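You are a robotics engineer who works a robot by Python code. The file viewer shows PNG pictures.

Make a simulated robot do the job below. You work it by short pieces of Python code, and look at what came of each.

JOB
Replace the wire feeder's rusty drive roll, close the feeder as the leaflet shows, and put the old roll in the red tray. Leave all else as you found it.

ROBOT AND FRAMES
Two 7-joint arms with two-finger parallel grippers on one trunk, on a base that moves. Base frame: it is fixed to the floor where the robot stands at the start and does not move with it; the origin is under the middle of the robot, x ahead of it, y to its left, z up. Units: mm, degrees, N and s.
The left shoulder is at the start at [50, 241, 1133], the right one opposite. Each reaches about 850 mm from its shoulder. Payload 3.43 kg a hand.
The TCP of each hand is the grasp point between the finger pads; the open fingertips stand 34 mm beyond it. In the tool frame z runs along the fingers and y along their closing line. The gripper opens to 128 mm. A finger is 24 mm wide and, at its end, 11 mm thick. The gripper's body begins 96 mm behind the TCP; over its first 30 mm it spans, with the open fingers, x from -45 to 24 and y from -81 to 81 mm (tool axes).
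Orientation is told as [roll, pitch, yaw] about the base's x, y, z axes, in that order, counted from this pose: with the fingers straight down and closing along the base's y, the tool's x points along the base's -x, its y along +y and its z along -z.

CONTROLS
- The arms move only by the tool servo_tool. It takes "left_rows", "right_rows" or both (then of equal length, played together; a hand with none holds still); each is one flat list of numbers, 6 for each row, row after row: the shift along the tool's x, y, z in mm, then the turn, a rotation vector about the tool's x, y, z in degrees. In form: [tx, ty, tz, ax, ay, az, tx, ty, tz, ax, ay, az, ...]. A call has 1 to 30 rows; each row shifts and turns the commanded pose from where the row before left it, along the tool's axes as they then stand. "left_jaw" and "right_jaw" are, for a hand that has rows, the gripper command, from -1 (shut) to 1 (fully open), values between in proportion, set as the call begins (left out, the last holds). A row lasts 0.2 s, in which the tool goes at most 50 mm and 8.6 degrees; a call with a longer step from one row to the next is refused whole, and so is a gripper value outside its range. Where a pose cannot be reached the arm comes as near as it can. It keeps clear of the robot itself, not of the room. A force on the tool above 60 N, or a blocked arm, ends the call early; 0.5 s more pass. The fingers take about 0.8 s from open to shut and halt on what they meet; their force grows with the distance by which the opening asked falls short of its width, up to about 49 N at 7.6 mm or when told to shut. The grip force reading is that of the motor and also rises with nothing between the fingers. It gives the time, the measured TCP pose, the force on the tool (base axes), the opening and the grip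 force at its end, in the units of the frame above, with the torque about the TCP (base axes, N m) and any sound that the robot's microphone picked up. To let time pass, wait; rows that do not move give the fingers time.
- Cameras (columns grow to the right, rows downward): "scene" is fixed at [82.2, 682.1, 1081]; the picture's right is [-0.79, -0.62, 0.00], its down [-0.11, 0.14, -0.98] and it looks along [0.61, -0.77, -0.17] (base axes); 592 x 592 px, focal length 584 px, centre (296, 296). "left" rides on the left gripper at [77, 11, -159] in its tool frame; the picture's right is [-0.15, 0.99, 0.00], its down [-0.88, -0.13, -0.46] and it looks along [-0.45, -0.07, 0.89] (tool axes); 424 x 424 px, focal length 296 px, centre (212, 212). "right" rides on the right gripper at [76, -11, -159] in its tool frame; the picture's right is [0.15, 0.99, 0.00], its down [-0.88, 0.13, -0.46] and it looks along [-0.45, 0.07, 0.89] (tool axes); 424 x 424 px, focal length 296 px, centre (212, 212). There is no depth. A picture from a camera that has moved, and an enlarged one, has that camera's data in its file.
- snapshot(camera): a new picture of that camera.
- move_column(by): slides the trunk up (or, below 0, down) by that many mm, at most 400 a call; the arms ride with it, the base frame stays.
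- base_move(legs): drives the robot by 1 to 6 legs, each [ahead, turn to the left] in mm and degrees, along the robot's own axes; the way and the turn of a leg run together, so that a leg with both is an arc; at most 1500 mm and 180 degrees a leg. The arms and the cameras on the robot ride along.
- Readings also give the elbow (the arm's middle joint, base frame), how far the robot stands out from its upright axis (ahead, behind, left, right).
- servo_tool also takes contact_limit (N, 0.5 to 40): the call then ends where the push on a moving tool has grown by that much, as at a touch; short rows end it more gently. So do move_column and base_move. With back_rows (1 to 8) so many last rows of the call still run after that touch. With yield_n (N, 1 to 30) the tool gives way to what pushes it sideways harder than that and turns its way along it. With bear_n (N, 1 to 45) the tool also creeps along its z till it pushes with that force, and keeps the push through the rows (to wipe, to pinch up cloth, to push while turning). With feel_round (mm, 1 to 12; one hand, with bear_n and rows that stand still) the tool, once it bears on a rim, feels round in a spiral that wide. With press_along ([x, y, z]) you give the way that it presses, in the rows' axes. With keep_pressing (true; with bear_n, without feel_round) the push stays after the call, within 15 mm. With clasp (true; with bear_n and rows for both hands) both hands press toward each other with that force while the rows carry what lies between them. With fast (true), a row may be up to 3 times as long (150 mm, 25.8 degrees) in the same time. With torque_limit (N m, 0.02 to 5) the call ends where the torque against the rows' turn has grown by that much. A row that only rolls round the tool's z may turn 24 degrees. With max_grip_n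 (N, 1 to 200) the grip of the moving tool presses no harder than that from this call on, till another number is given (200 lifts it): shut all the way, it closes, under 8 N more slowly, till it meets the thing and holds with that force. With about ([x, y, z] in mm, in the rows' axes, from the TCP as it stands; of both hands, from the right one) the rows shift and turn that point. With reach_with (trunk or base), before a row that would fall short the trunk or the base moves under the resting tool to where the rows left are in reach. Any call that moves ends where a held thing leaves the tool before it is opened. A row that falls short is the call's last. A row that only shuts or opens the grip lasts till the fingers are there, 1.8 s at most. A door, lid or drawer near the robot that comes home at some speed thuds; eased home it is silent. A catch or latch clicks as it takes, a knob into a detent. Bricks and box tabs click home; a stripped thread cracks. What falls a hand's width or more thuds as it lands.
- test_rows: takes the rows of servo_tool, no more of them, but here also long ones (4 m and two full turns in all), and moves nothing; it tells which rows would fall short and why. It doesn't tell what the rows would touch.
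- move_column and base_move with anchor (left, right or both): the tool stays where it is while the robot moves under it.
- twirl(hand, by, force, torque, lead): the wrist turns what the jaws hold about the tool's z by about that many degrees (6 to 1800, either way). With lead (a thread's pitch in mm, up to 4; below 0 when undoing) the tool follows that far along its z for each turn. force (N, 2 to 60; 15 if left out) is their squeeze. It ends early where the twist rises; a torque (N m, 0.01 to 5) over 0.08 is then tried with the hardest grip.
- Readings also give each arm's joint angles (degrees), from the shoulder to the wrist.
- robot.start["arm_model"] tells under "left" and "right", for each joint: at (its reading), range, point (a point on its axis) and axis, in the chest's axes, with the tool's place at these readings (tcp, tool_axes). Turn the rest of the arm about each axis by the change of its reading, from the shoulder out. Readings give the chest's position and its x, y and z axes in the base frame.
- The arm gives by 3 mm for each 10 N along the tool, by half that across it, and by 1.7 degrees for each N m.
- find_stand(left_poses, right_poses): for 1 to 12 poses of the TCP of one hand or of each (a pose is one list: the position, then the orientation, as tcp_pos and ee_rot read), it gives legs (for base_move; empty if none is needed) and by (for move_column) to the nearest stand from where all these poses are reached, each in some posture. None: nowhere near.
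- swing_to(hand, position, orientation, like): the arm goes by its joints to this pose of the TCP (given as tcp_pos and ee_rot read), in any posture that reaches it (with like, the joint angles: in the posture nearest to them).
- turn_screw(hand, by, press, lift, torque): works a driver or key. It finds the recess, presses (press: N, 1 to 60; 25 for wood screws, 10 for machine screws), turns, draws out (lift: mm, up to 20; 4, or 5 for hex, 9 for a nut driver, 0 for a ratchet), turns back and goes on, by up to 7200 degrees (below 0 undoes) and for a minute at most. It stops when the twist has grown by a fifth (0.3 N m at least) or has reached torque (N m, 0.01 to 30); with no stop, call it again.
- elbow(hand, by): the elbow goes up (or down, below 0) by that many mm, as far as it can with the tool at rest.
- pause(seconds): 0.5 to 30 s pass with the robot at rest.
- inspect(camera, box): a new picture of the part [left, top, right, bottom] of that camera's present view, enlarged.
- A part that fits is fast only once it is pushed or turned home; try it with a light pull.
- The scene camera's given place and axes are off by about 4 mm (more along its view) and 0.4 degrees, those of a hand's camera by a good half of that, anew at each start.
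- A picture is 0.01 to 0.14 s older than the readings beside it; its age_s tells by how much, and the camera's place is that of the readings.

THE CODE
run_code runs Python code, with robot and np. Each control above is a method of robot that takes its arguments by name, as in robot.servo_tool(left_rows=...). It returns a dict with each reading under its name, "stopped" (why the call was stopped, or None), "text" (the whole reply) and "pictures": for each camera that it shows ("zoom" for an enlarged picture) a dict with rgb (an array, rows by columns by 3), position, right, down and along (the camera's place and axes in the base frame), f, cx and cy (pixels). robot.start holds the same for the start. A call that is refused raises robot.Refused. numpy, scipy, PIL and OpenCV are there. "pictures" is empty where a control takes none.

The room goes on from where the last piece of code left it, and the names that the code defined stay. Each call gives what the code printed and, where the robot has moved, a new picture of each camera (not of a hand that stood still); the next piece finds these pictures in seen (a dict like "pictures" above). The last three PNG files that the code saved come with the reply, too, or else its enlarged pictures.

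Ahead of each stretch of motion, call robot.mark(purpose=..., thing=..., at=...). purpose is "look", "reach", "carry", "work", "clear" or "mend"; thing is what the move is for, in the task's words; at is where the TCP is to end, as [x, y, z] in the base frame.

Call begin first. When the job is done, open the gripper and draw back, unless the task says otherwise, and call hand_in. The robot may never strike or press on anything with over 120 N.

Request:
begin()

```text
The code runs in /workdir/runs/start0.
time: 0.0
left_tcp_pos: [293.0, 89.0, 1013.5]
left_ee_rot: [0.0, -0.1, 0.1]
left_ft_force: [0.8, -0.2, 0.6]
left_torque: [0.01, -0.02, -0.01]
left_width: 127.9
left_finger_force: 0.1
left_joint angles: [115.9, 32.4, -90.1, 127.0, -64.3, 87.9, -85.8]
left_elbow: [293.0, 386.3, 1252.6]
right_tcp_pos: [404.4, -307.2, 956.6]
right_ee_rot: [0.0, 0.1, 0.0]
right_ft_force: [0.0, -0.7, 0.0]
right_torque: [-0.03, 0.02, 0.04]
right_width: 128.0
right_finger_force: 0.2
right_joint angles: [-32.3, 130.3, 27.6, 114.1, 117.6, -67.5, 39.3]
right_elbow: [172.2, -472.0, 1300.8]
trunk travel left (down, up): [-304.0, 97.0]
robot x, y, heading: [-2.3, 6.1, -0.2]
stands out: [452.0, 280.0, 446.0, 547.0]
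chest position: [-0.7, -0.3, 1133.2]
chest axes: [[1.0, 0.0, 0.0], [0.0, 1.0, 0.0], [0.0, 0.0, 1.0]]
at 0 s; pictures: scene, right, left
```

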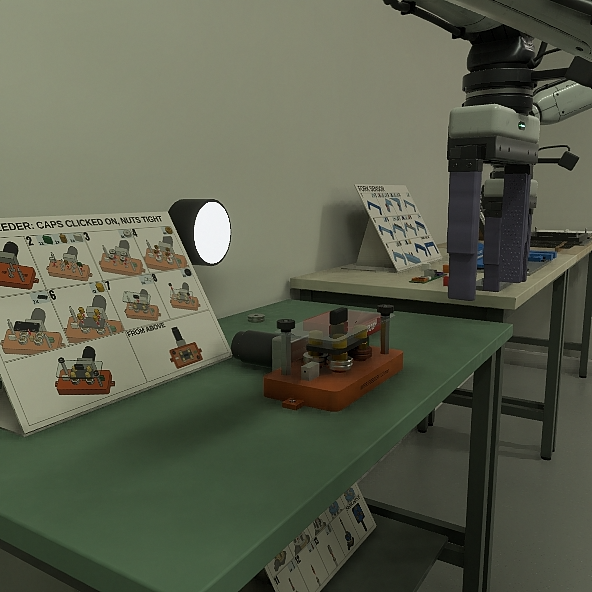

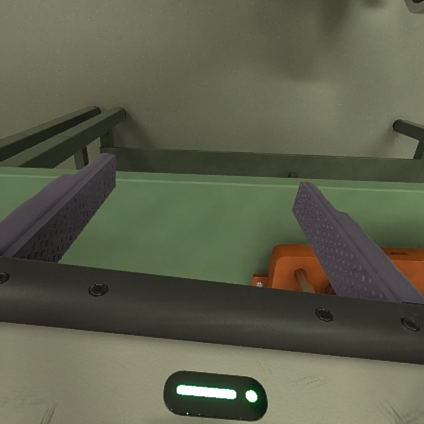

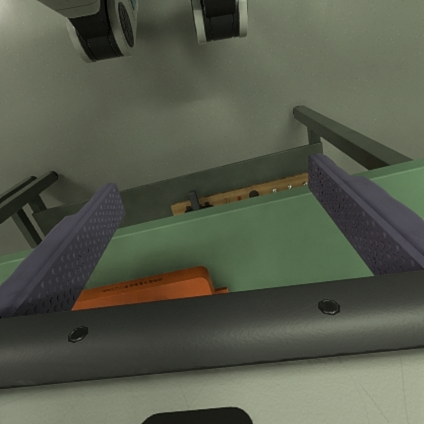

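```python
from PIL import Image
import json
print({k:(v if k not in ('pictures','text') else '') for k,v in robot.start.items()})
def z(cam,box,name):
    r=robot.inspect(camera=cam,box=box)
    p=r['pictures']['zoom']
    Image.fromarray(p['rgb']).save(name+'.png')
    print({k:v for k,v in p.items() if k!='rgb'},p['rgb'].shape)
    return p
a=z('scene',[0,200,240,440],'a')
b=z('scene',[225,260,415,450],'b')
c=z('scene',[0,205,110,315],'c')
```

```text
{'stopped': None, 'text': '', 'time': 0.0, 'left_tcp_pos': [293.0, 89.0, 1013.5], 'left_ee_rot': [0.0, -0.1, 0.1], 'left_ft_force': [0.8, -0.2, 0.6], 'left_torque': [0.01, -0.02, -0.01], 'left_width': 127.9, 'left_finger_force': 0.1, 'left_joint angles': [115.9, 32.4, -90.1, 127.0, -64.3, 87.9, -85.8], 'left_elbow': [293.0, 386.3, 1252.6], 'right_tcp_pos': [404.4, -307.2, 956.6], 'right_ee_rot': [0.0, 0.1, 0.0], 'right_ft_force': [0.0, -0.7, 0.0], 'right_torque': [-0.03, 0.02, 0.04], 'right_width': 128.0, 'right_finger_force': 0.2, 'right_joint angles': [-32.3, 130.3, 27.6, 114.1, 117.6, -67.5, 39.3], 'right_elbow': [172.2, -472.0, 1300.8], 'trunk travel left (down, up)': [-304.0, 97.0], 'robot x, y, heading': [-2.3, 6.1, -0.2], 'stands out': [452.0, 280.0, 446.0, 547.0], 'chest position': [-0.7, -0.3, 1133.2], 'chest axes': [[1.0, 0.0, 0.0], [0.0, 1.0, 0.0], [0.0, 0.0, 1.0]], 'pictures': '', 'arm_model': {'left': {'at': [115.86, 32.35, -90.12, 126.96, -64.34, 87.87, -85.77], 'range': [[-66.0, 170.0], [-23.0, 147.0], [-147.0, 147.0], [2.0, 144.0], [-164.0, 164.0], [-115.0, 115.0], [-172.0, 172.0]], 'point': [[50.0, 176.7, 0.0], [50.0, 241.1, 0.0], [120.7, 290.9, 34.3], [295.3, 390.1, 118.8], [306.4, 292.8, 124.0], [291.8, 89.5, 116.5], [291.8, 89.5, 61.5]], 'axis': [[0.0, -1.0, 0.0], [-0.4361, 0.0, 0.8999], [-0.7602, -0.5351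, -0.3684], [0.4351, 0.0018, -0.9004], [0.0716, 0.9968, 0.0365], [0.9974, -0.0717, 0.0009], [-0.0008, 0.0007, 1.0]], 'slides': [False, False, False, False, False, False, False], 'tcp': [292.0, 89.3, -119.5], 'tool_axes': [[-1.0, -0.002, -0.0008], [-0.002, 1.0, -0.0007], [0.0008, -0.0007, -1.0]]}, 'right': {'at': [-32.29, 130.27, 27.6, 114.13, 117.58, -67.49, 39.26], 'range': [[-66.0, 170.0], [-23.0, 147.0], [-147.0, 147.0], [2.0, 144.0], [-164.0, 164.0], [-115.0, 115.0], [-172.0, 172.0]], 'point': [[50.0, -176.8, 0.0], [50.0, -241.2, 0.0], [82.1, -312.1, 50.8], [175.8, -471.7, 165.9], [258.4, -427.0, 137.7], [404.2, -307.6, 59.6], [404.2, -307.6, 4.6]], 'axis': [[0.0, -1.0, 0.0], [-0.8454, 0.0, 0.5341], [0.3453, -0.763, 0.5465], [-0.0305, 0.5729, 0.8191], [0.7148, 0.5852, -0.3828], [0.6333, -0.7739, -0.0004], [-0.0001, 0.0004, -1.0]], 'slides': [False, False, False, False, False, False, False], 'tcp': [404.2, -307.5, -176.4], 'tool_axes': [[-1.0, -0.0006, 0.0001], [-0.0006, 1.0, 0.0004], [-0.0001, 0.0004, -1.0]]}}}
{'position': array([  82.2,  682.1, 1081. ]), 'right': array([-0.7853, -0.6191,  0.    ]), 'down': array([-0.1079,  0.1369, -0.9847]), 'along': array([ 0.6097, -0.7733, -0.1743]), 'f': 1440.3, 'cx': 730.1, 'cy': 236.8, 'age_s': 0.047} (592, 592, 3)
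{'position': array([  82.2,  682.1, 1081. ]), 'right': array([-0.7853, -0.6191,  0.    ]), 'down': array([-0.1079,  0.1369, -0.9847]), 'along': array([ 0.6097, -0.7733, -0.1743]), 'f': 1819.4, 'cx': 221.2, 'cy': 112.2, 'age_s': 0.047} (592, 592, 3)
{'position': array([  82.2,  682.1, 1081. ]), 'right': array([-0.7853, -0.6191,  0.    ]), 'down': array([-0.1079,  0.1369, -0.9847]), 'along': array([ 0.6097, -0.7733, -0.1743]), 'f': 3142.6, 'cx': 1593.0, 'cy': 489.7, 'age_s': 0.047} (592, 592, 3)
at 0 s; pictures: a.png, b.png, c.png
```

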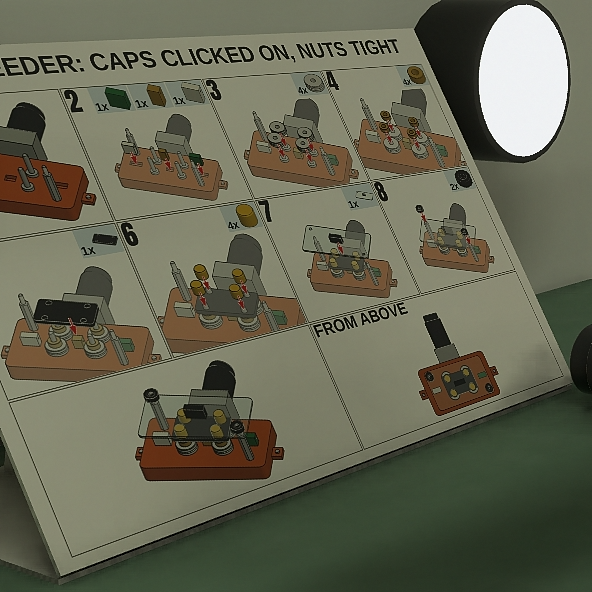

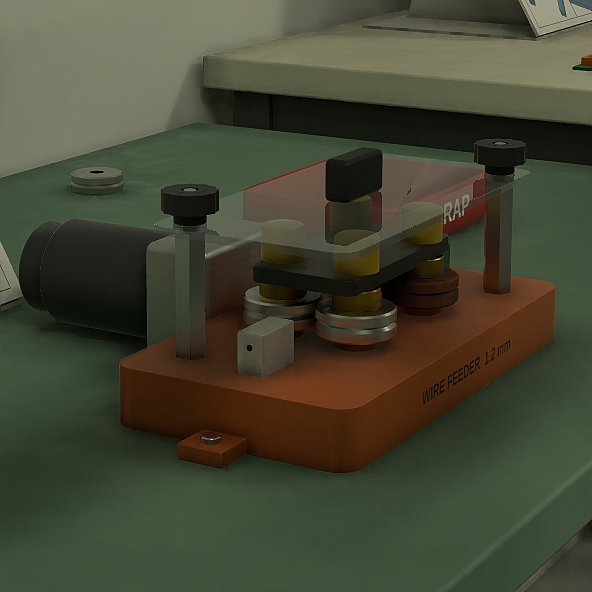

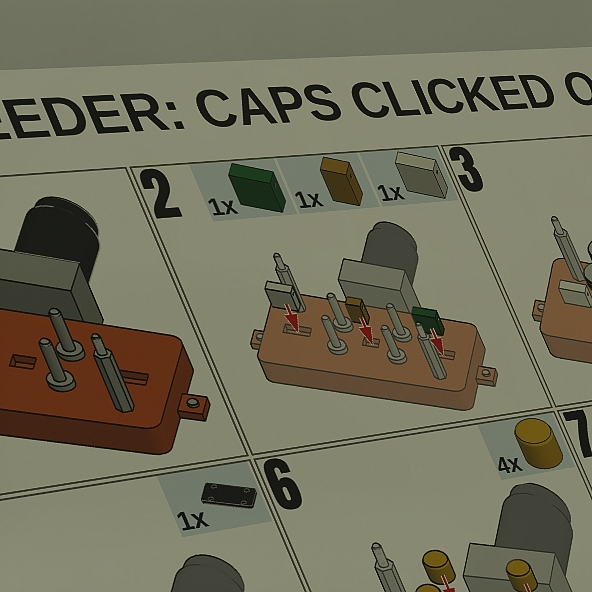

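```python
a=z('scene',[80,220,145,285],'a')
b=z('scene',[130,215,195,280],'b')
c=z('scene',[0,288,70,358],'c')
```

```text
{'position': array([  82.2,  682.1, 1081. ]), 'right': array([-0.7853, -0.6191,  0.    ]), 'down': array([-0.1079,  0.1369, -0.9847]), 'along': array([ 0.6097, -0.7733, -0.1743]), 'f': 5318.2, 'cx': 1967.3, 'cy': 692.2, 'age_s': 0.047} (592, 592, 3)
{'position': array([  82.2,  682.1, 1081. ]), 'right': array([-0.7853, -0.6191,  0.    ]), 'down': array([-0.1079,  0.1369, -0.9847]), 'along': array([ 0.6097, -0.7733, -0.1743]), 'f': 5318.2, 'cx': 1511.9, 'cy': 737.7, 'age_s': 0.047} (592, 592, 3)
{'position': array([  82.2,  682.1, 1081. ]), 'right': array([-0.7853, -0.6191,  0.    ]), 'down': array([-0.1079,  0.1369, -0.9847]), 'along': array([ 0.6097, -0.7733, -0.1743]), 'f': 4938.3, 'cx': 2503.3, 'cy': 67.7, 'age_s': 0.047} (592, 592, 3)
at 0 s; pictures: a.png, b.png, c.png
```

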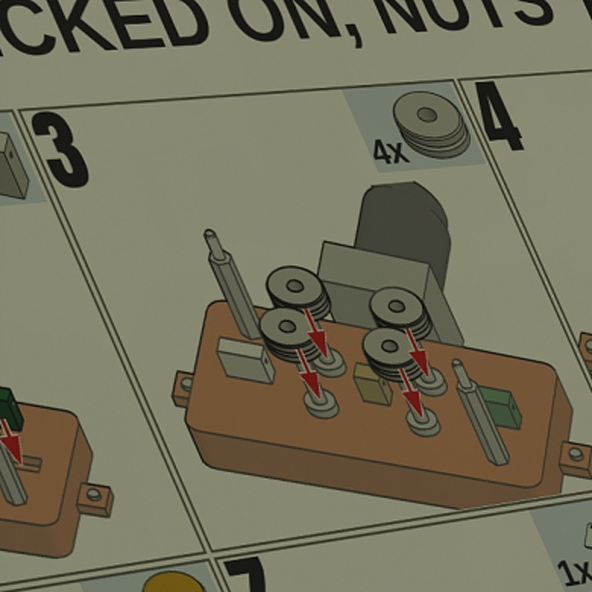

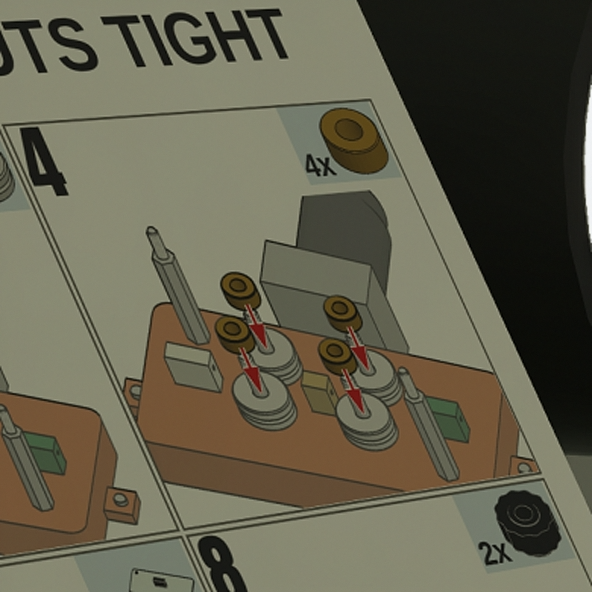

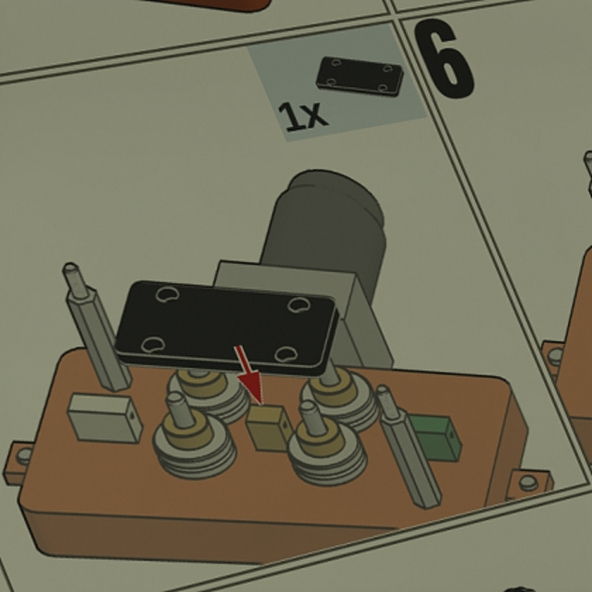

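```python
a=z('scene',[55,278,125,348],'a')
b=z('scene',[110,265,205,360],'b')
c=z('scene',[50,335,120,405],'c')
```

```text
{'position': array([  82.2,  682.1, 1081. ]), 'right': array([-0.7853, -0.6191,  0.    ]), 'down': array([-0.1079,  0.1369, -0.9847]), 'along': array([ 0.6097, -0.7733, -0.1743]), 'f': 4938.3, 'cx': 2038.2, 'cy': 152.2, 'age_s': 0.047} (592, 592, 3)
{'position': array([  82.2,  682.1, 1081. ]), 'right': array([-0.7853, -0.6191,  0.    ]), 'down': array([-0.1079,  0.1369, -0.9847]), 'along': array([ 0.6097, -0.7733, -0.1743]), 'f': 3638.8, 'cx': 1159.1, 'cy': 193.2, 'age_s': 0.047} (592, 592, 3)
{'position': array([  82.2,  682.1, 1081. ]), 'right': array([-0.7853, -0.6191,  0.    ]), 'down': array([-0.1079,  0.1369, -0.9847]), 'along': array([ 0.6097, -0.7733, -0.1743]), 'f': 4938.3, 'cx': 2080.5, 'cy': -329.8, 'age_s': 0.047} (592, 592, 3)
at 0 s; pictures: a.png, b.png, c.png
```

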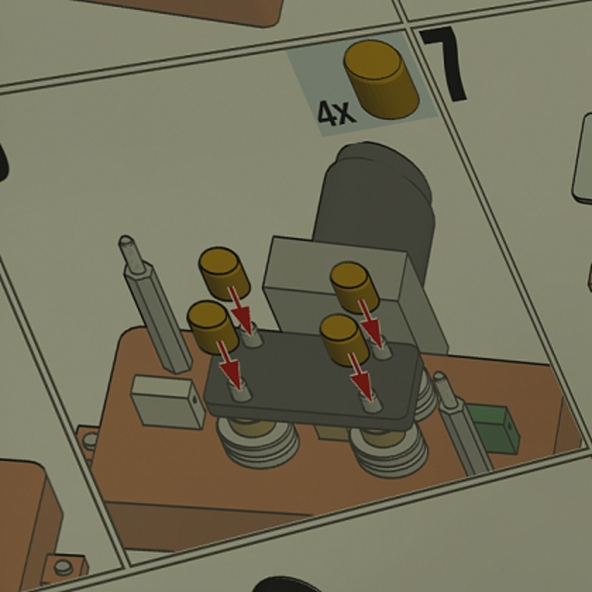

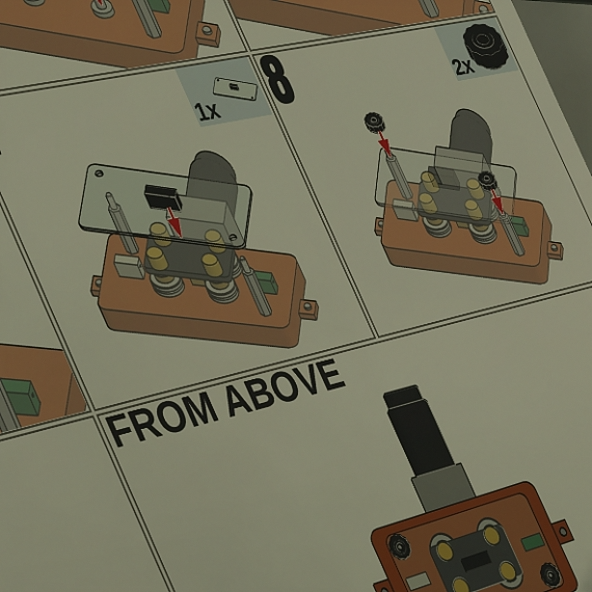

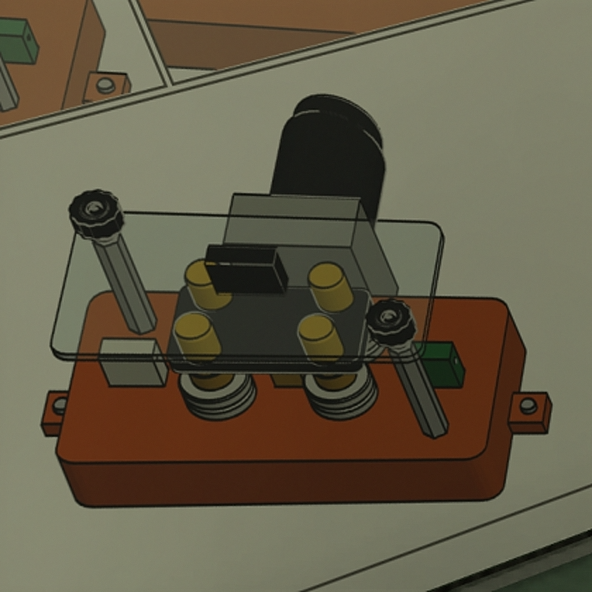

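```python
a=z('scene',[160,320,210,370],'a')
b=z('scene',[295,295,400,400],'b')
c=z('scene',[260,305,340,385],'c')
```

```text
{'position': array([  82.2,  682.1, 1081. ]), 'right': array([-0.7853, -0.6191,  0.    ]), 'down': array([-0.1079,  0.1369, -0.9847]), 'along': array([ 0.6097, -0.7733, -0.1743]), 'f': 6913.7, 'cx': 1610.2, 'cy': -284.2, 'age_s': 0.047} (592, 592, 3)
{'position': array([  82.2,  682.1, 1081. ]), 'right': array([-0.7853, -0.6191,  0.    ]), 'down': array([-0.1079,  0.1369, -0.9847]), 'along': array([ 0.6097, -0.7733, -0.1743]), 'f': 3292.2, 'cx': 5.6, 'cy': 5.6, 'age_s': 0.047} (592, 592, 3)
{'position': array([  82.2,  682.1, 1081. ]), 'right': array([-0.7853, -0.6191,  0.    ]), 'down': array([-0.1079,  0.1369, -0.9847]), 'along': array([ 0.6097, -0.7733, -0.1743]), 'f': 4321.0, 'cx': 266.4, 'cy': -66.6, 'age_s': 0.047} (592, 592, 3)
at 0 s; pictures: a.png, b.png, c.png
```

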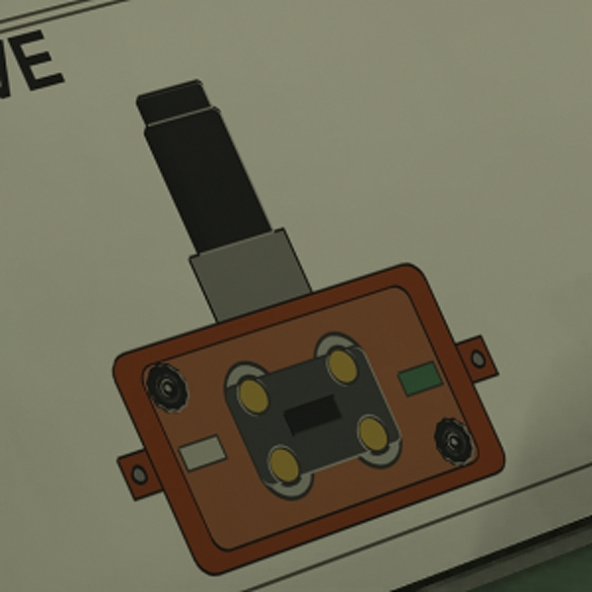

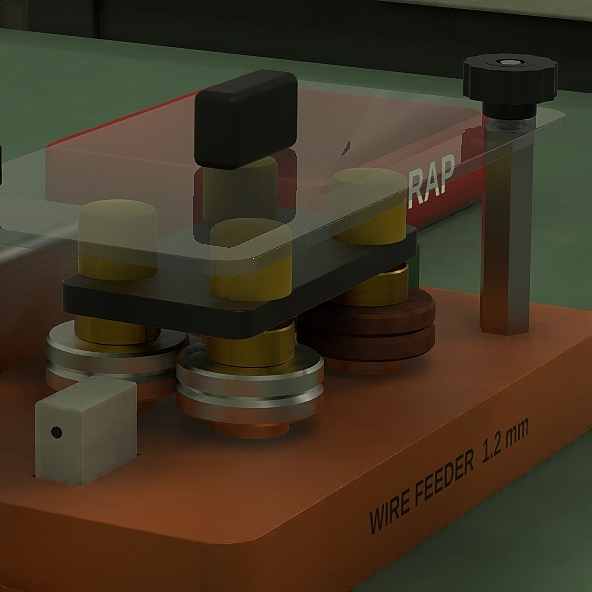

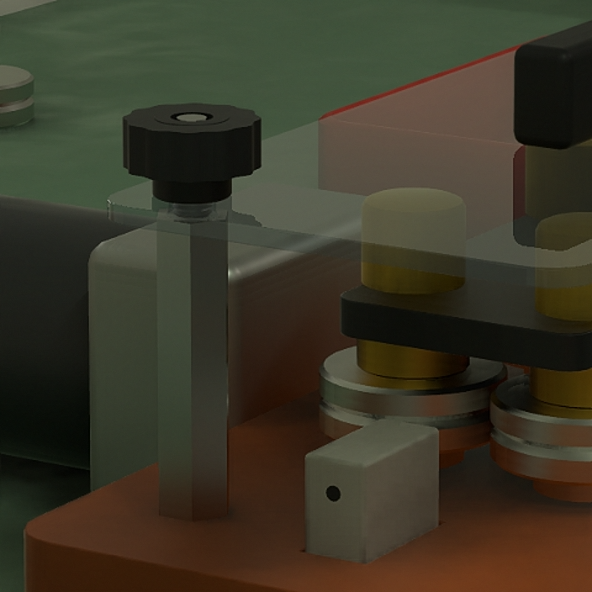

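```python
def z(cam,box,name=None):
    r=robot.inspect(camera=cam,box=box)
    p=r['pictures']['zoom']
    if name: Image.fromarray(p['rgb']).save(name+'.png')
    return p
L0=z('left',[70,190,250,370],'a')
R0=z('right',[240,180,424,364],'b')
S0=z('scene',[255,285,410,440],'c')
for p in (L0,R0,S0): print({k:v for k,v in p.items() if k!='rgb'},p['rgb'].shape)
P0=robot.start['pictures']
for k,p in P0.items(): print(k,{k:v for k,v in p.items() if k!='rgb'})
```

```text
{'position': array([ 214. ,  100.4, 1173.1]), 'right': array([ 0.1441,  0.9895, -0.0022]), 'down': array([ 0.8801, -0.1272,  0.4574]), 'along': array([ 0.4524, -0.0678, -0.8893]), 'f': 696.0, 'cx': 334.5, 'cy': 51.8, 'age_s': 0.041} (424, 424, 3)
{'position': array([ 328. , -317.3, 1115.4]), 'right': array([-1.479e-01,  9.890e-01,  9.000e-04]), 'down': array([0.8804, 0.1313, 0.4557]), 'along': array([ 0.4505,  0.0682, -0.8902]), 'f': 680.9, 'cx': -64.5, 'cy': 73.7, 'age_s': 0.04} (424, 424, 3)
{'position': array([  82.2,  682.1, 1081. ]), 'right': array([-0.7853, -0.6191,  0.    ]), 'down': array([-0.1079,  0.1369, -0.9847]), 'along': array([ 0.6097, -0.7733, -0.1743]), 'f': 2230.2, 'cx': 156.6, 'cy': 42.0, 'age_s': 0.047} (592, 592, 3)
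scene {'position': array([  82.2,  682.1, 1081. ]), 'right': array([-0.7853, -0.6191,  0.    ]), 'down': array([-0.1079,  0.1369, -0.9847]), 'along': array([ 0.6097, -0.7733, -0.1743]), 'f': 583.9, 'cx': 296.0, 'cy': 296.0, 'age_s': 0.047}
right {'position': array([ 328. , -317.3, 1115.4]), 'right': array([-1.479e-01,  9.890e-01,  9.000e-04]), 'down': array([0.8804, 0.1313, 0.4557]), 'along': array([ 0.4505,  0.0682, -0.8902]), 'f': 295.5, 'cx': 212.0, 'cy': 212.0, 'age_s': 0.04}
left {'position': array([ 214. ,  100.4, 1173.1]), 'right': array([ 0.1441,  0.9895, -0.0022]), 'down': array([ 0.8801, -0.1272,  0.4574]), 'along': array([ 0.4524, -0.0678, -0.8893]), 'f': 295.5, 'cx': 212.0, 'cy': 212.0, 'age_s': 0.041}
at 0 s; pictures: a.png, b.png, c.png
```

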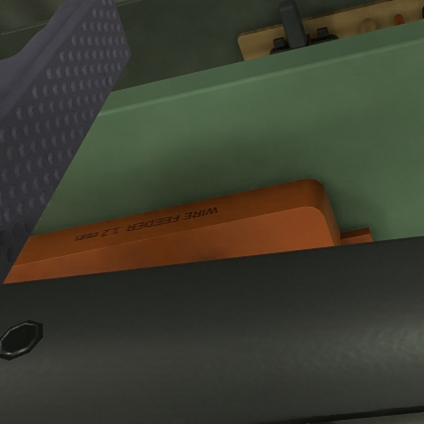

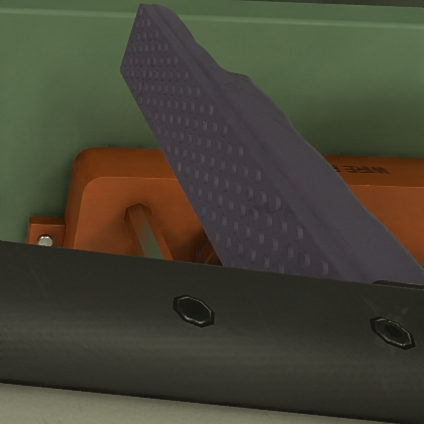

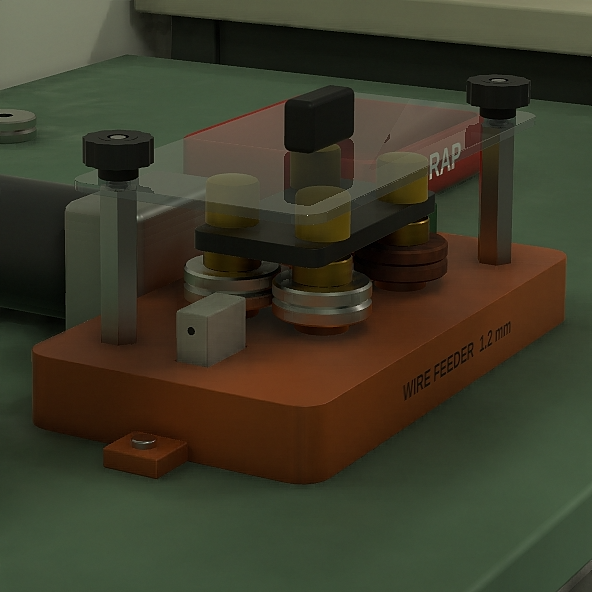

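```python
np.set_printoptions(precision=2,suppress=True)
def ray(p,u,v):
    d=np.array(p['along'])+np.array(p['right'])*(u-p['cx'])/p['f']+np.array(p['down'])*(v-p['cy'])/p['f']
    return np.array(p['position'],float),d/np.linalg.norm(d)
def tri(*obs):
    A=np.zeros((3,3));b=np.zeros(3);rs=[]
    for p,u,v in obs:
        o,d=ray(p,u,v);M=np.eye(3)-np.outer(d,d);A+=M;b+=M@o;rs.append((o,M))
    x=np.linalg.solve(A,b)
    return x,[round(float(np.linalg.norm(M@(x-o))),2) for o,M in rs]
def onz(p,u,v,h):
    o,d=ray(p,u,v);return o+d*(h-o[2])/d[2]
def proj(p,X):
    d=np.array(X,float)-p['position'];a=d@p['along']
    return np.stack([p['cx']+p['f']*(d@p['right'])/a,p['cy']+p['f']*(d@p['down'])/a],-1)
print('W',tri((L0,217,211),(S0,403,392),(R0,390,171)))
print('mm',tri((L0,76,238),(S0,511,328)))
print('post',tri((R0,138,214),(S0,495,261)))
```

```text
W (array([516.32, -25.99, 796.  ]), [0.51, 2.77, 2.89])
mm (array([ 529.76, -131.96,  793.92]), [1.46, 1.46])
post (array([ 556.86, -166.49,  810.06]), [2.76, 2.76])
at 0 s; pictures: none, as the robot has not moved
```

```python
S=P0['scene']
def atxy(p,u,v,xy):
    o,d=ray(p,u,v);t=((np.array(xy[:2])-o[:2])@d[:2])/(d[:2]@d[:2]);return o+d*t
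print('base top/bottom at W',atxy(S0,403,358,[516.3,-26]),atxy(S0,403,431,[516.3,-26]))
for h in (810,):
  pl=onz(S0,119,340,h);pr=onz(S0,495,261,h)
  print('posts',pl,pr)
  print('nutL top',atxy(S0,119,136,pl),atxy(S0,84,150,pl),atxy(S0,154,150,pl),'bottom',atxy(S0,119,168,pl),atxy(S0,119,180,pl))
  print('nutR top',atxy(S0,498,79,pr),atxy(S0,467,92,pr),atxy(S0,530,92,pr))
for h in (778,):
  for n,(u,v) in dict(newroll=(256,321),tabA=(513,323),tabB=(293,300),tabC=(225,590),tabD=(0,515),leaf1=(23,436),leaf2=(233,358),trayc=(378,331)).items(): print(n,onz(S,u,v,h))
a=z('scene',[225,290,305,370],'a')
b=z('scene',[290,290,400,400],'b')
c=z('scene',[330,200,592,462],'c')
```

```text
base top/bottom at W [518.51 -24.64 811.28] [518.03 -24.94 781.82]
posts [621.34  22.43 810.  ] [ 562.16 -171.71  810.  ]
nutL top [621.15  22.27 892.92] [631.62  31.1  887.42] [610.42  13.79 887.31] bottom [621.18  22.29 880.09] [621.19  22.3  875.27]
nutR top [ 562.9  -171.29  893.1 ] [ 574.5  -164.53  886.86] [ 550.52 -178.05  887.71]
newroll [1004.49 -332.79  778.  ]
tabA [ 513.42 -692.15  778.  ]
tabB [1108.12 -605.21  778.  ]
tabC [376.5  397.65 778.  ]
tabD [621.36 454.63 778.  ]
leaf1 [784.32 349.11 778.  ]
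leaf2 [824.3  -69.77 778.  ]
trayc [ 722.35 -424.37  778.  ]
at 0 s; pictures: a.png, b.png, c.png
```

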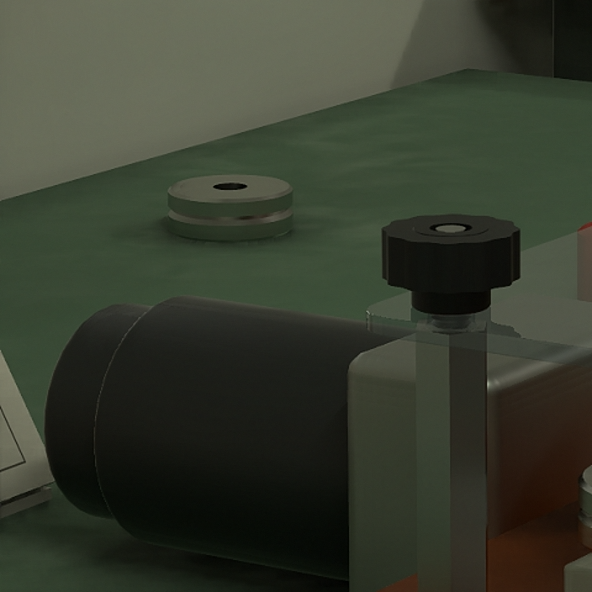

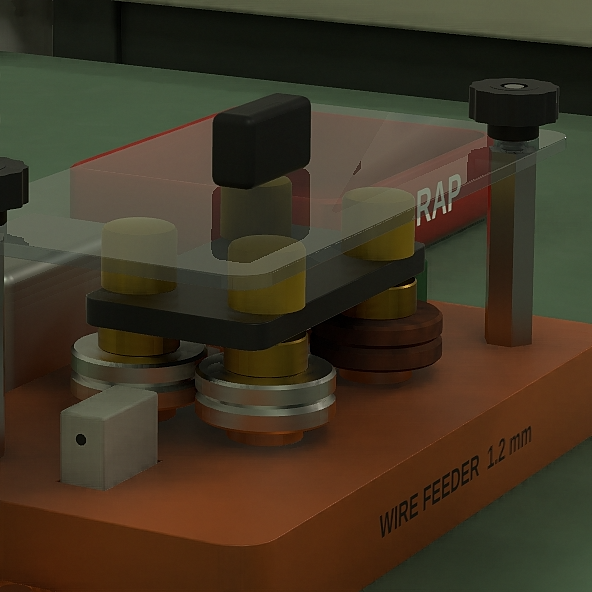

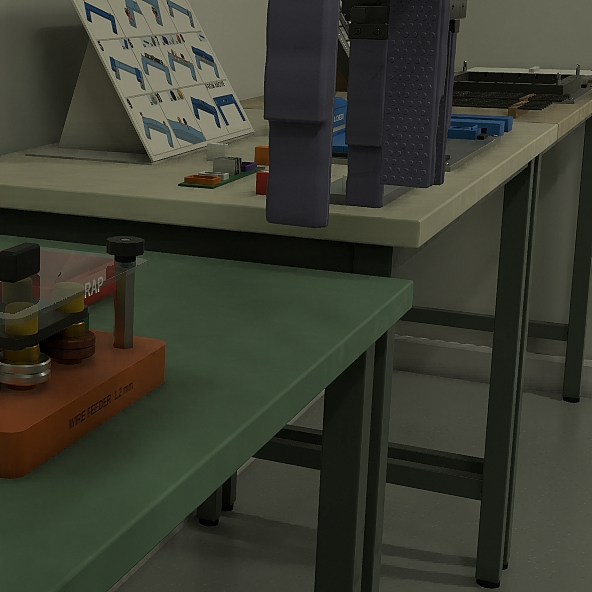

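```python
a=z('left',[0,0,300,300],'a')
b=z('right',[124,0,424,300],'b')
c=z('scene',[240,330,502,592],'c')
for poses in ([[1000,-330,800,0,0,0]],[[1000,-330,800,0,-30,0]],[[1000,-330,800,0,-45,0]],[[621,22,900,0,0,0],[560,-170,830,0,0,0]]):
    try:
        r=robot.find_stand(right_poses=poses);print(poses,r['text'] if isinstance(r,dict) else r)
    except Exception as e: print(e)
```

```text
[[1000, -330, 800, 0, 0, 0]] legs: [[0.0, -45.0], [318.2, 0.0], [0.0, 105.0]]
by: -100.0
[[1000, -330, 800, 0, -30, 0]] legs: [[0.0, -33.7], [270.4, 0.0], [0.0, 63.7]]
by: -100.0
[[1000, -330, 800, 0, -45, 0]] legs: [[0.0, -18.4], [237.2, 0.0], [0.0, 48.4]]
by: 0.0
[[621, 22, 900, 0, 0, 0], [560, -170, 830, 0, 0, 0]] legs: [[0.0, 26.6], [167.7, 0.0], [0.0, -26.6]]
by: 0.0
at 0 s; pictures: scene, a.png, b.png, c.png
```

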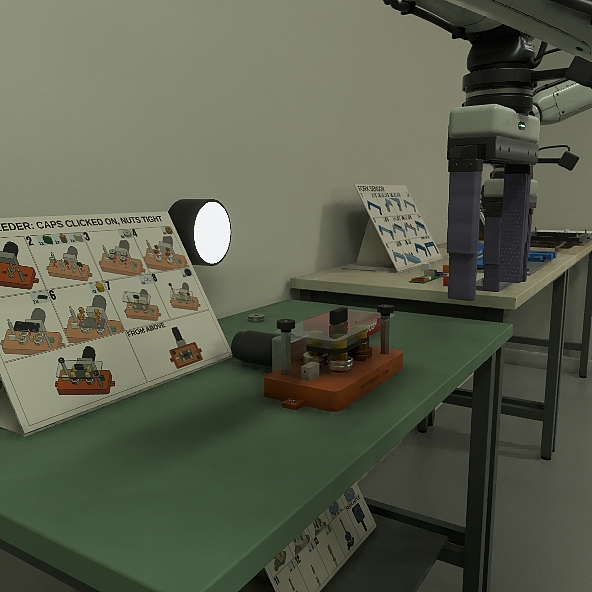

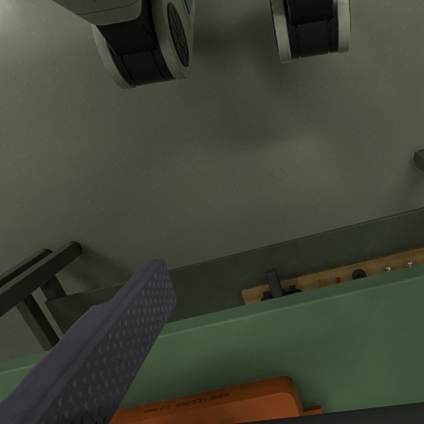

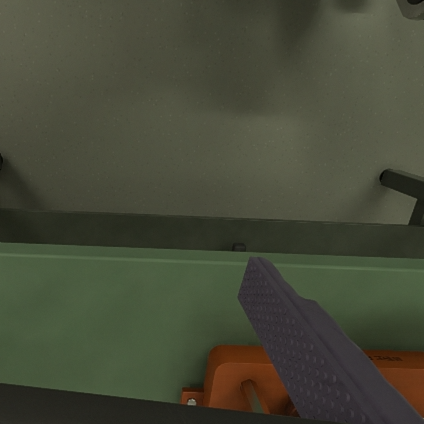

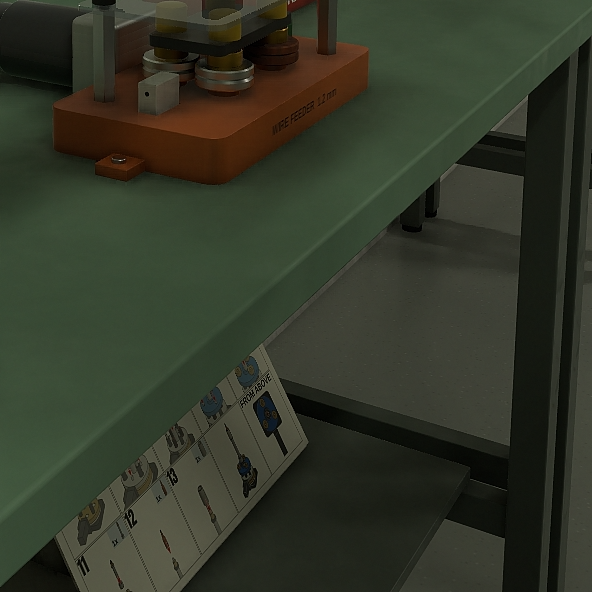

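```python
from scipy.spatial.transform import Rotation as Rot, Slerp
from scipy.optimize import least_squares
AM=robot.start['arm_model']
def fk(h,q):
    m=AM[h];R=np.eye(3);t=np.zeros(3);pts=[]
    for i in range(7):
        p=np.array(m['point'][i]);ax=np.array(m['axis'][i]);ax=ax/np.linalg.norm(ax)
        pts.append(R@p+t)
        Ri=Rot.from_rotvec(ax*np.radians(q[i]-m['at'][i])).as_matrix()
        t=t+R@(p-Ri@p);R=R@Ri
    return R@np.array(m['tcp'])+t,R@np.array(m['tool_axes']).T,pts
R00=np.diag([-1.,1,-1])
def RM(rpy): return Rot.from_euler('xyz',rpy,degrees=True).as_matrix()@R00
def RPY(R): return Rot.from_matrix(R@R00.T).as_euler('xyz',degrees=True)
def Rz(a): return Rot.from_euler('z',a,degrees=True).as_matrix()
def ik(h,pos,rpy,stand,q0=None):
    C=np.array([stand[0],stand[1],stand[3]]);Rc=Rz(stand[2])
    p=Rc.T@(np.array(pos)-C);Rt=Rc.T@RM(rpy)
    lo,hi=np.array(AM[h]['range']).T
    q0=np.array(AM[h]['at'] if q0 is None else q0)
    def f(q):
        a,R,_=fk(h,q)
        return np.r_[a-p,Rot.from_matrix(R@Rt.T).as_rotvec()*300,(q-q0)*0.01]
    s=least_squares(f,np.clip(q0,lo+2.1,hi-2.1),bounds=(lo+2,hi-2))
    return s.x,np.linalg.norm(s.fun[:6])
# table edge
for nm,p,pts in (('L',P0['left'],[(0,262),(150,226),(300,192),(423,165)]),('R',P0['right'],[(0,171),(150,177),(280,183),(423,188)])):
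    print(nm,[onz(p,u,v,780) for u,v in pts])
print('tray',[onz(S,u,v,h) for u,v,h in ((303,321,815),(329,311,815),(380,316,815),(369,336,781),(380,331,781))])
print('roll',onz(S,256.2,315.2,795),onz(S,256.2,315.2,792))
for stand in ([227,-163,27,1133],[225,-110,20,1133],[225,-200,35,1133]):
    print(stand)
    for h,pos,rpy in (('left',[621,22,915],[0,0,7]),('left',[560,-170,915],[0,0,7]),('left',[590,-74,960],[0,0,-83]),('left',[590,-74,960],[0,0,97]),('left',[575,-115,870],[0,0,7]),('left',[520,120,816],[0,0,7]),('left',[620,220,830],[0,0,-83]),
        ('right',[575,-115,850],[0,0,7]),('right',[575,-115,850],[0,-15,7]),('right',[575,-115,950],[0,-15,7]),('right',[1000,-330,815],[0,-15,7]),('right',[1000,-330,815],[0,0,7])):
        q,e=ik(h,pos,rpy,stand);print('  ',h,pos,rpy,q.round(0),round(e,1))
```

```text
L [array([ 455.55, -287.31,  780.  ]), array([424.28, -27.18, 780.  ]), array([400.  , 200.92, 780.  ]), array([383.42, 369.22, 780.  ])]
R [array([ 480.73, -549.16,  780.  ]), array([ 461.99, -372.3 ,  780.  ]), array([ 446.44, -215.79,  780.  ]), array([426.96, -40.85, 780.  ])]
tray [array([ 814.19, -270.1 ,  815.  ]), array([ 831.9 , -390.41,  815.  ]), array([ 712.62, -414.58,  815.  ]), array([ 707.78, -361.91,  781.  ]), array([ 712.56, -416.14,  781.  ])]
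roll [ 995.06 -323.36  795.  ] [1004.63 -333.9   792.  ]
[227, -163, 27, 1133]
   left [621, 22, 915] [0, 0, 7] [ 101.   10. -100.   89.  -79.   82. -122.] 0.0
   left [560, -170, 915] [0, 0, 7] [104. -16. -98.  88. -76.  79. -98.] 0.0
   left [590, -74, 960] [0, 0, -83] [  97.   -1.  -85.  108.  -90.   94. -170.] 90.6
   left [590, -74, 960] [0, 0, 97] [ 114.   -3. -103.   91.  -65.   77.  -22.] 0.0
   left [575, -115, 870] [0, 0, 7] [  99.   -8. -103.   91.  -81.   76. -102.] 0.0
   left [520, 120, 816] [0, 0, 7] [  95.   33. -111.  113.  -94.   71. -120.] 0.0
   left [620, 220, 830] [0, 0, -83] [ 116.   16. -145.  116. -116.   40. -170.] 149.3
   right [575, -115, 850] [0, 0, 7] [-64. 145.  54. 129.  94. -59. 107.] 24.4
   right [575, -115, 850] [0, -15, 7] [-64. 145.  55. 139.  76. -65. 123.] 40.4
   right [575, -115, 950] [0, -15, 7] [-64. 145.  77. 136.  93. -82. 119.] 12.3
   right [1000, -330, 815] [0, -15, 7] [-64. 145.   7.  65. 148. -35.  12.] 26.7
   right [1000, -330, 815] [0, 0, 7] [-64. 145.   9.  60. 152. -50.   8.] 64.9
[225, -110, 20, 1133]
   left [621, 22, 915] [0, 0, 7] [ 102.   11. -100.   94.  -79.   81. -112.] 0.0
   left [560, -170, 915] [0, 0, 7] [105. -19. -98.  84. -75.  79. -93.] 0.0
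   left [590, -74, 960] [0, 0, -83] [  93.   -3.  -82.  103.  -90.   98. -170.] 62.4
   left [590, -74, 960] [0, 0, 97] [ 116.   -4. -104.   91.  -64.   75.  -15.] 0.0
   left [575, -115, 870] [0, 0, 7] [  99.  -10. -103.   90.  -81.   76.  -95.] 0.0
   left [520, 120, 816] [0, 0, 7] [  95.   34. -112.  120.  -96.   72. -107.] 0.0
   left [620, 220, 830] [0, 0, -83] [ 118.   19. -145.  120. -110.   42. -170.] 121.8
   right [575, -115, 850] [0, 0, 7] [-64. 145.  53. 130.  94. -59. 100.] 17.3
   right [575, -115, 850] [0, -15, 7] [-64. 145.  54. 140.  73. -64. 119.] 29.1
   right [575, -115, 950] [0, -15, 7] [-64. 145.  77. 138.  92. -82. 114.] 0.1
   right [1000, -330, 815] [0, -15, 7] [-64. 145.  13.  65. 143. -35.  10.] 51.7
   right [1000, -330, 815] [0, 0, 7] [-64. 145.  15.  61. 146. -49.   7.] 89.7
[225, -200, 35, 1133]
   left [621, 22, 915] [0, 0, 7] [ 100.    3. -100.   80.  -78.   83. -133.] 0.0
   left [560, -170, 915] [0, 0, 7] [ 104.  -18.  -97.   86.  -76.   80. -107.] 0.0
   left [590, -74, 960] [0, 0, -83] [ 104.   -4.  -92.  110.  -90.   84. -170.] 122.0
   left [590, -74, 960] [0, 0, 97] [ 113.   -6. -102.   85.  -66.   79.  -32.] 0.0
   left [575, -115, 870] [0, 0, 7] [  98.  -11. -102.   87.  -81.   77. -112.] 0.0
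   left [520, 120, 816] [0, 0, 7] [  94.   27. -110.  103.  -90.   72. -132.] 0.0
   left [620, 220, 830] [0, 0, -83] [ 115.   10. -145.  111. -121.   36. -170.] 172.4
   right [575, -115, 850] [0, 0, 7] [-64. 145.  53. 128.  94. -59. 113.] 13.3
   right [575, -115, 850] [0, -15, 7] [-64. 145.  54. 138.  77. -66. 130.] 34.2
   right [575, -115, 950] [0, -15, 7] [-64. 145.  76. 135.  94. -84. 125.] 5.9
   right [1000, -330, 815] [0, -15, 7] [-64. 143.   0.  63. 156. -35.  10.] 2.7
   right [1000, -330, 815] [0, 0, 7] [-64. 143.   0.  58. 161. -51.   5.] 41.5
at 0 s; pictures: none, as the robot has not moved
```

```python
rng=np.random.default_rng(0)
def ikbest(h,pos,rpy,stand,q0):
    C=np.array([stand[0],stand[1],stand[3]]);Rc=Rz(stand[2])
    p=Rc.T@(np.array(pos)-C);Rt=Rc.T@RM(rpy)
    lo,hi=np.array(AM[h]['range']).T;mid=(lo+hi)/2;hw=(hi-lo)/2
    def f(q):
        a,R,_=fk(h,q)
        return np.r_[a-p,Rot.from_matrix(R@Rt.T).as_rotvec()*300,((q-mid)/hw)**3*2]
    s=least_squares(f,np.clip(q0,lo+2.1,hi-2.1),bounds=(lo+2,hi-2),max_nfev=60)
    return s.x,np.linalg.norm(s.fun[:6]),Rc@fk(h,s.x)[2][3]+C
lo,hi=np.array(AM['right']['range']).T
stand=[227,-163,27,1133]
for pos,rpy in (([575,-115,850],[0,-15,7]),([1000,-330,815],[0,-15,7])):
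    print(pos)
    for k in range(10):
        q,e,el=ikbest('right',pos,rpy,stand,rng.uniform(lo,hi))
        if e<20: print('  ',q.round(0),round(e,1),el.round(0))
```

```text
[575, -115, 850]
   [  94.   31. -107.  134.   70.  -86.  126.] 0.0 [ 691. -355. 1147.]
   [  99.   29. -111.  134. -108.   81.  -52.] 0.0 [ 689. -349. 1170.]
   [  99.   29. -111.  134. -108.   81.  -52.] 0.0 [ 689. -349. 1170.]
   [  99.   29. -111.  134. -109.   82.  -53.] 0.0 [ 690. -349. 1169.]
[1000, -330, 815]
   [ 71.  49. -72.  52.  73. -72.  22.] 0.0 [ 666. -461. 1070.]
   [ 78.  50. -85.  52.  81. -68.  23.] 0.0 [ 669. -462. 1089.]
   [ 85.  -0. 101.  52.  96.  66. 145.] 0.0 [ 664. -231. 1102.]
   [ 70.  49. -70.  52.  71. -72.  22.] 0.0 [ 666. -460. 1067.]
   [ 70.  49. -68.  52.  70. -73.  22.] 0.0 [ 665. -460. 1065.]
   [ 85.  -0. 101.  52.  96.  66. 145.] 0.0 [ 664. -231. 1102.]
at 0 s; pictures: none, as the robot has not moved
```

```python
A_=np.array([np.cos(np.radians(6.2)),np.sin(np.radians(6.2))]);W_=np.array([-A_[1],A_[0]])
print('edge a',np.array([424.3,-27.2])@A_,np.array([462,-372.3])@A_,np.array([400,201])@A_)
qL=AM['left']['at'];qR=AM['right']['at']
for hd,dist in ((16,205),(26,215),(36,227)):
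  for w in (-100,-160,-220):
    for cz in (1133,1070,1010):
        xy=A_*(420-dist)+W_*w;stand=[xy[0],xy[1],hd,cz]
        out=[]
        for t in (15,25):
            out+=[ikbest('right',[575,-115,850],[0,-t,7],stand,qR)[1],ikbest('right',[1000,-330,815],[0,-t,7],stand,qR)[1]]
        out+=[ikbest('left',p,r,stand,qL)[1] for p,r in (([560,-170,950],[0,0,7]),([520,120,816],[0,0,7]))]
        print(np.round(stand),np.round(out))
```

```text
edge a 418.8806715382496 419.08958522585743 419.3682560858367
[ 225.  -76.   16. 1133.] [20. 67. 40. 47.  0.  0.]
[ 225.  -76.   16. 1070.] [ 0. 42. 24. 17.  0.  0.]
[ 225.  -76.   16. 1010.] [ 0. 26. 11.  0.  0.  0.]
[ 231. -136.   16. 1133.] [62. 74. 74. 55.  0.  0.]
[ 231. -136.   16. 1070.] [42. 49. 53. 25.  0.  0.]
[ 231. -136.   16. 1010.] [32. 33. 41.  6.  0.  0.]
[ 238. -195.   16. 1133.] [106.  88. 116.  71.   0.   0.]
[ 238. -195.   16. 1070.] [88. 63. 97. 42.  0.  0.]
[ 238. -195.   16. 1010.] [78. 48. 86. 23.  0.  0.]
[ 215.  -77.   26. 1133.] [15. 32. 40. 12. 39.  0.]
[ 215.  -77.   26. 1070.] [20.  6. 43.  0. 37.  0.]
[ 215.  -77.   26. 1010.] [12.  0. 36.  0. 36.  0.]
[ 221. -137.   26. 1133.] [25. 31. 46. 11.  0.  0.]
[ 221. -137.   26. 1070.] [ 4.  4. 26.  0.  0.  0.]
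[ 221. -137.   26. 1010.] [0. 0. 9. 0. 0. 0.]
[ 228. -197.   26. 1133.] [66. 38. 80. 20.  0.  0.]
[ 228. -197.   26. 1070.] [47. 12. 61.  0.  0.  0.]
[ 228. -197.   26. 1010.] [36.  0. 49.  0.  0.  0.]
[ 203.  -79.   36. 1133.] [41.  6. 61.  0. 83.  0.]
[ 203.  -79.   36. 1070.] [46.  0. 70.  0. 79.  0.]
[ 203.  -79.   36. 1010.] [37.  0. 62.  0. 75.  0.]
[ 209. -138.   36. 1133.] [ 9.  3. 33.  0. 38.  0.]
[ 209. -138.   36. 1070.] [14.  0. 32.  0. 35.  0.]
[ 209. -138.   36. 1010.] [ 6.  0. 26.  0. 34.  0.]
[ 216. -198.   36. 1133.] [25.  5. 45.  0.  0.  0.]
[ 216. -198.   36. 1070.] [ 5.  0. 24.  0.  0.  0.]
[ 216. -198.   36. 1010.] [ 0.  0. 11.  0.  0.  0.]
at 0 s; pictures: none, as the robot has not moved
```

```python
from scipy.optimize import minimize
def margin(h,pos,rpy,stand,q0):
    q,e,_=ikbest(h,pos,rpy,stand,q0)
    if e>1: return -round(e)
    C=np.array([stand[0],stand[1],stand[3]]);Rc=Rz(stand[2])
    p=Rc.T@(np.array(pos)-C);Rt=Rc.T@RM(rpy)
    lo,hi=np.array(AM[h]['range']).T
    def eq(x):
        a,R,_=fk(h,x[:7]);return np.r_[(a-p)/5,Rot.from_matrix(R@Rt.T).as_rotvec()*57]
    s=minimize(lambda x:-x[7],np.r_[q,0],jac=lambda x:-np.eye(8)[7],constraints=[dict(type='eq',fun=eq),dict(type='ineq',fun=lambda x:np.r_[x[:7]-lo-x[7],hi-x[:7]-x[7]])],method='SLSQP',options=dict(maxiter=25))
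    return round(s.x[7])
qR2=[94,31,-107,134,70,-86,126]
import time
t0=time.time()
for hd,w in ((28,-170),(33,-210),(38,-250),(30,-250)):
    for cz in (1133,1030):
        xy=A_*(420-225)+W_*w;stand=[xy[0],xy[1],hd,cz]
        out=[]
        for q0 in (qR,qR2):
          out.append([margin('right',[575,-115,850],[0,-10,7],stand,q0),margin('right',[1000,-330,815],[0,-10,7],stand,q0)])
        out+=[margin('left',p,r,stand,qL) for p,r in (([560,-170,950],[0,0,7]),([520,120,816],[0,0,7]))]
        print(np.round(stand),out,round(time.time()-t0))
```

```text
[ 212. -148.   28. 1133.] [[-15, -43], [10, 31], 3, 35] 0
[ 212. -148.   28. 1030.] [[5, -8], [11, 36], 3, 33] 0
[ 217. -188.   33. 1133.] [[-23, -26], [12, 44], 5, 40] 1
[ 217. -188.   33. 1030.] [[3, 6], [13, 38], 5, 38] 1
[ 221. -227.   38. 1133.] [[-29, -11], [15, 47], 7, 32] 1
[ 221. -227.   38. 1030.] [[2, 12], [15, 37], 7, 31] 2
[ 221. -227.   30. 1133.] [[-62, -43], [22, 39], 15, 38] 2
[ 221. -227.   30. 1030.] [[-36, -8], [22, 38], 15, 36] 2
at 0 s; pictures: none, as the robot has not moved
```

```python
ST=dict(robot.start)
def show(r,hs=('left','right')):
    global ST
    ST.update({k:v for k,v in r.items() if k not in('pictures',)})
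    keep=[l for l in r['text'].split('\n') if not any(l.startswith(o+'_') for o in ('left','right') if o not in hs) and not l.startswith(('chest axes','stands out','trunk travel','robot x'))]
    print(' | '.join(keep))
    return r
robot.mark(purpose='reach',thing='wire feeder',at=[435,3,1013])
r=show(robot.base_move(legs=[[0,-56],[245,0],[105,86]]))
print(r['text'])
```

```text
time: 8.0 | left_tcp_pos: [436.8, 2.4, 1012.8] | left_ee_rot: [-0.2, -0.1, 30.0] | left_ft_force: [0.3, 0.4, 0.3] | left_torque: [-0.01, -0.01, 0.01] | left_width: 127.9 | left_finger_force: 0.1 | left_joint angles: [115.8, 32.4, -90.0, 127.1, -64.4, 87.9, -85.7] | left_elbow: [290.5, 266.6, 1252.7] | right_tcp_pos: [731.6, -286.3, 956.3] | right_ee_rot: [0.0, 0.0, 29.9] | right_ft_force: [0.3, 0.0, 0.0] | right_torque: [0.02, -0.03, 0.02] | right_width: 128.0 | right_finger_force: 0.0 | right_joint angles: [-32.3, 130.2, 27.5, 114.1, 117.5, -67.5, 39.2] | right_elbow: [616.5, -541.2, 1297.3] | chest position: [228.4, -221.0, 1133.5]
time: 8.0
left_tcp_pos: [436.8, 2.4, 1012.8]
left_ee_rot: [-0.2, -0.1, 30.0]
left_ft_force: [0.3, 0.4, 0.3]
left_torque: [-0.01, -0.01, 0.01]
left_width: 127.9
left_finger_force: 0.1
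left_joint angles: [115.8, 32.4, -90.0, 127.1, -64.4, 87.9, -85.7]
left_elbow: [290.5, 266.6, 1252.7]
right_tcp_pos: [731.6, -286.3, 956.3]
right_ee_rot: [0.0, 0.0, 29.9]
right_ft_force: [0.3, 0.0, 0.0]
right_torque: [0.02, -0.03, 0.02]
right_width: 128.0
right_finger_force: 0.0
right_joint angles: [-32.3, 130.2, 27.5, 114.1, 117.5, -67.5, 39.2]
right_elbow: [616.5, -541.2, 1297.3]
trunk travel left (down, up): [-304.0, 97.0]
robot x, y, heading: [226.9, -221.2, 30.1]
stands out: [452.0, 280.0, 446.0, 547.0]
chest position: [228.4, -221.0, 1133.5]
chest axes: [[0.8673, 0.4978, 0.0003], [-0.4978, 0.8673, 0.0001], [-0.0003, -0.0002, 1.0]]
at 8 s; pictures: scene, right, left
```

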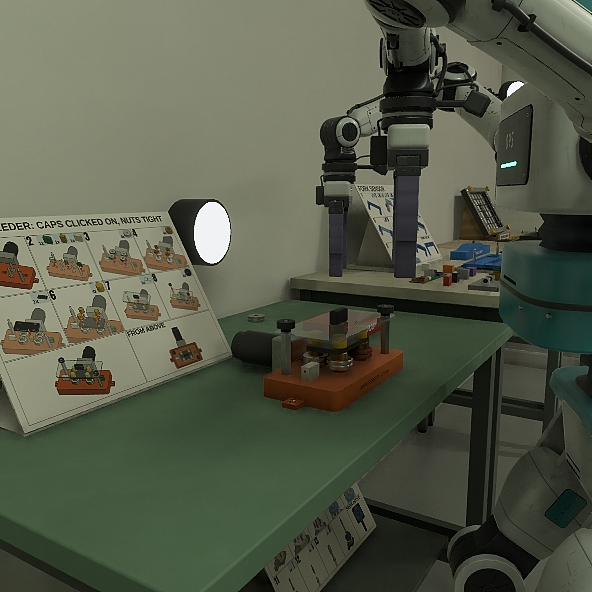

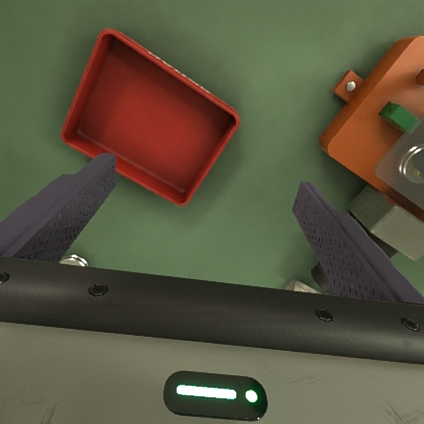

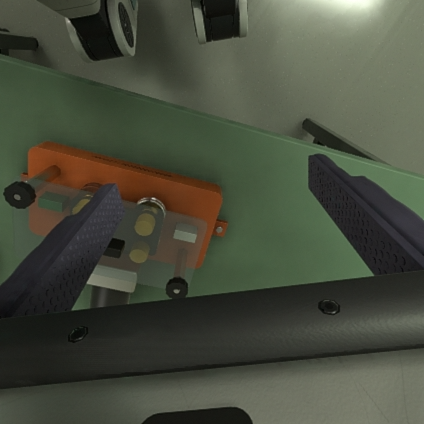

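```python
P1=dict(seen)
L1a=z('left',[0,130,120,250],'a')
L1b=z('left',[100,175,235,310],'b')
R1a=z('right',[290,30,424,164],'c')
R1b=z('right',[40,230,110,300])
R1c=z('right',[50,20,250,220])
R1d=z('right',[274,150,424,300])
```

```text
at 8 s; pictures: a.png, b.png, c.png
```

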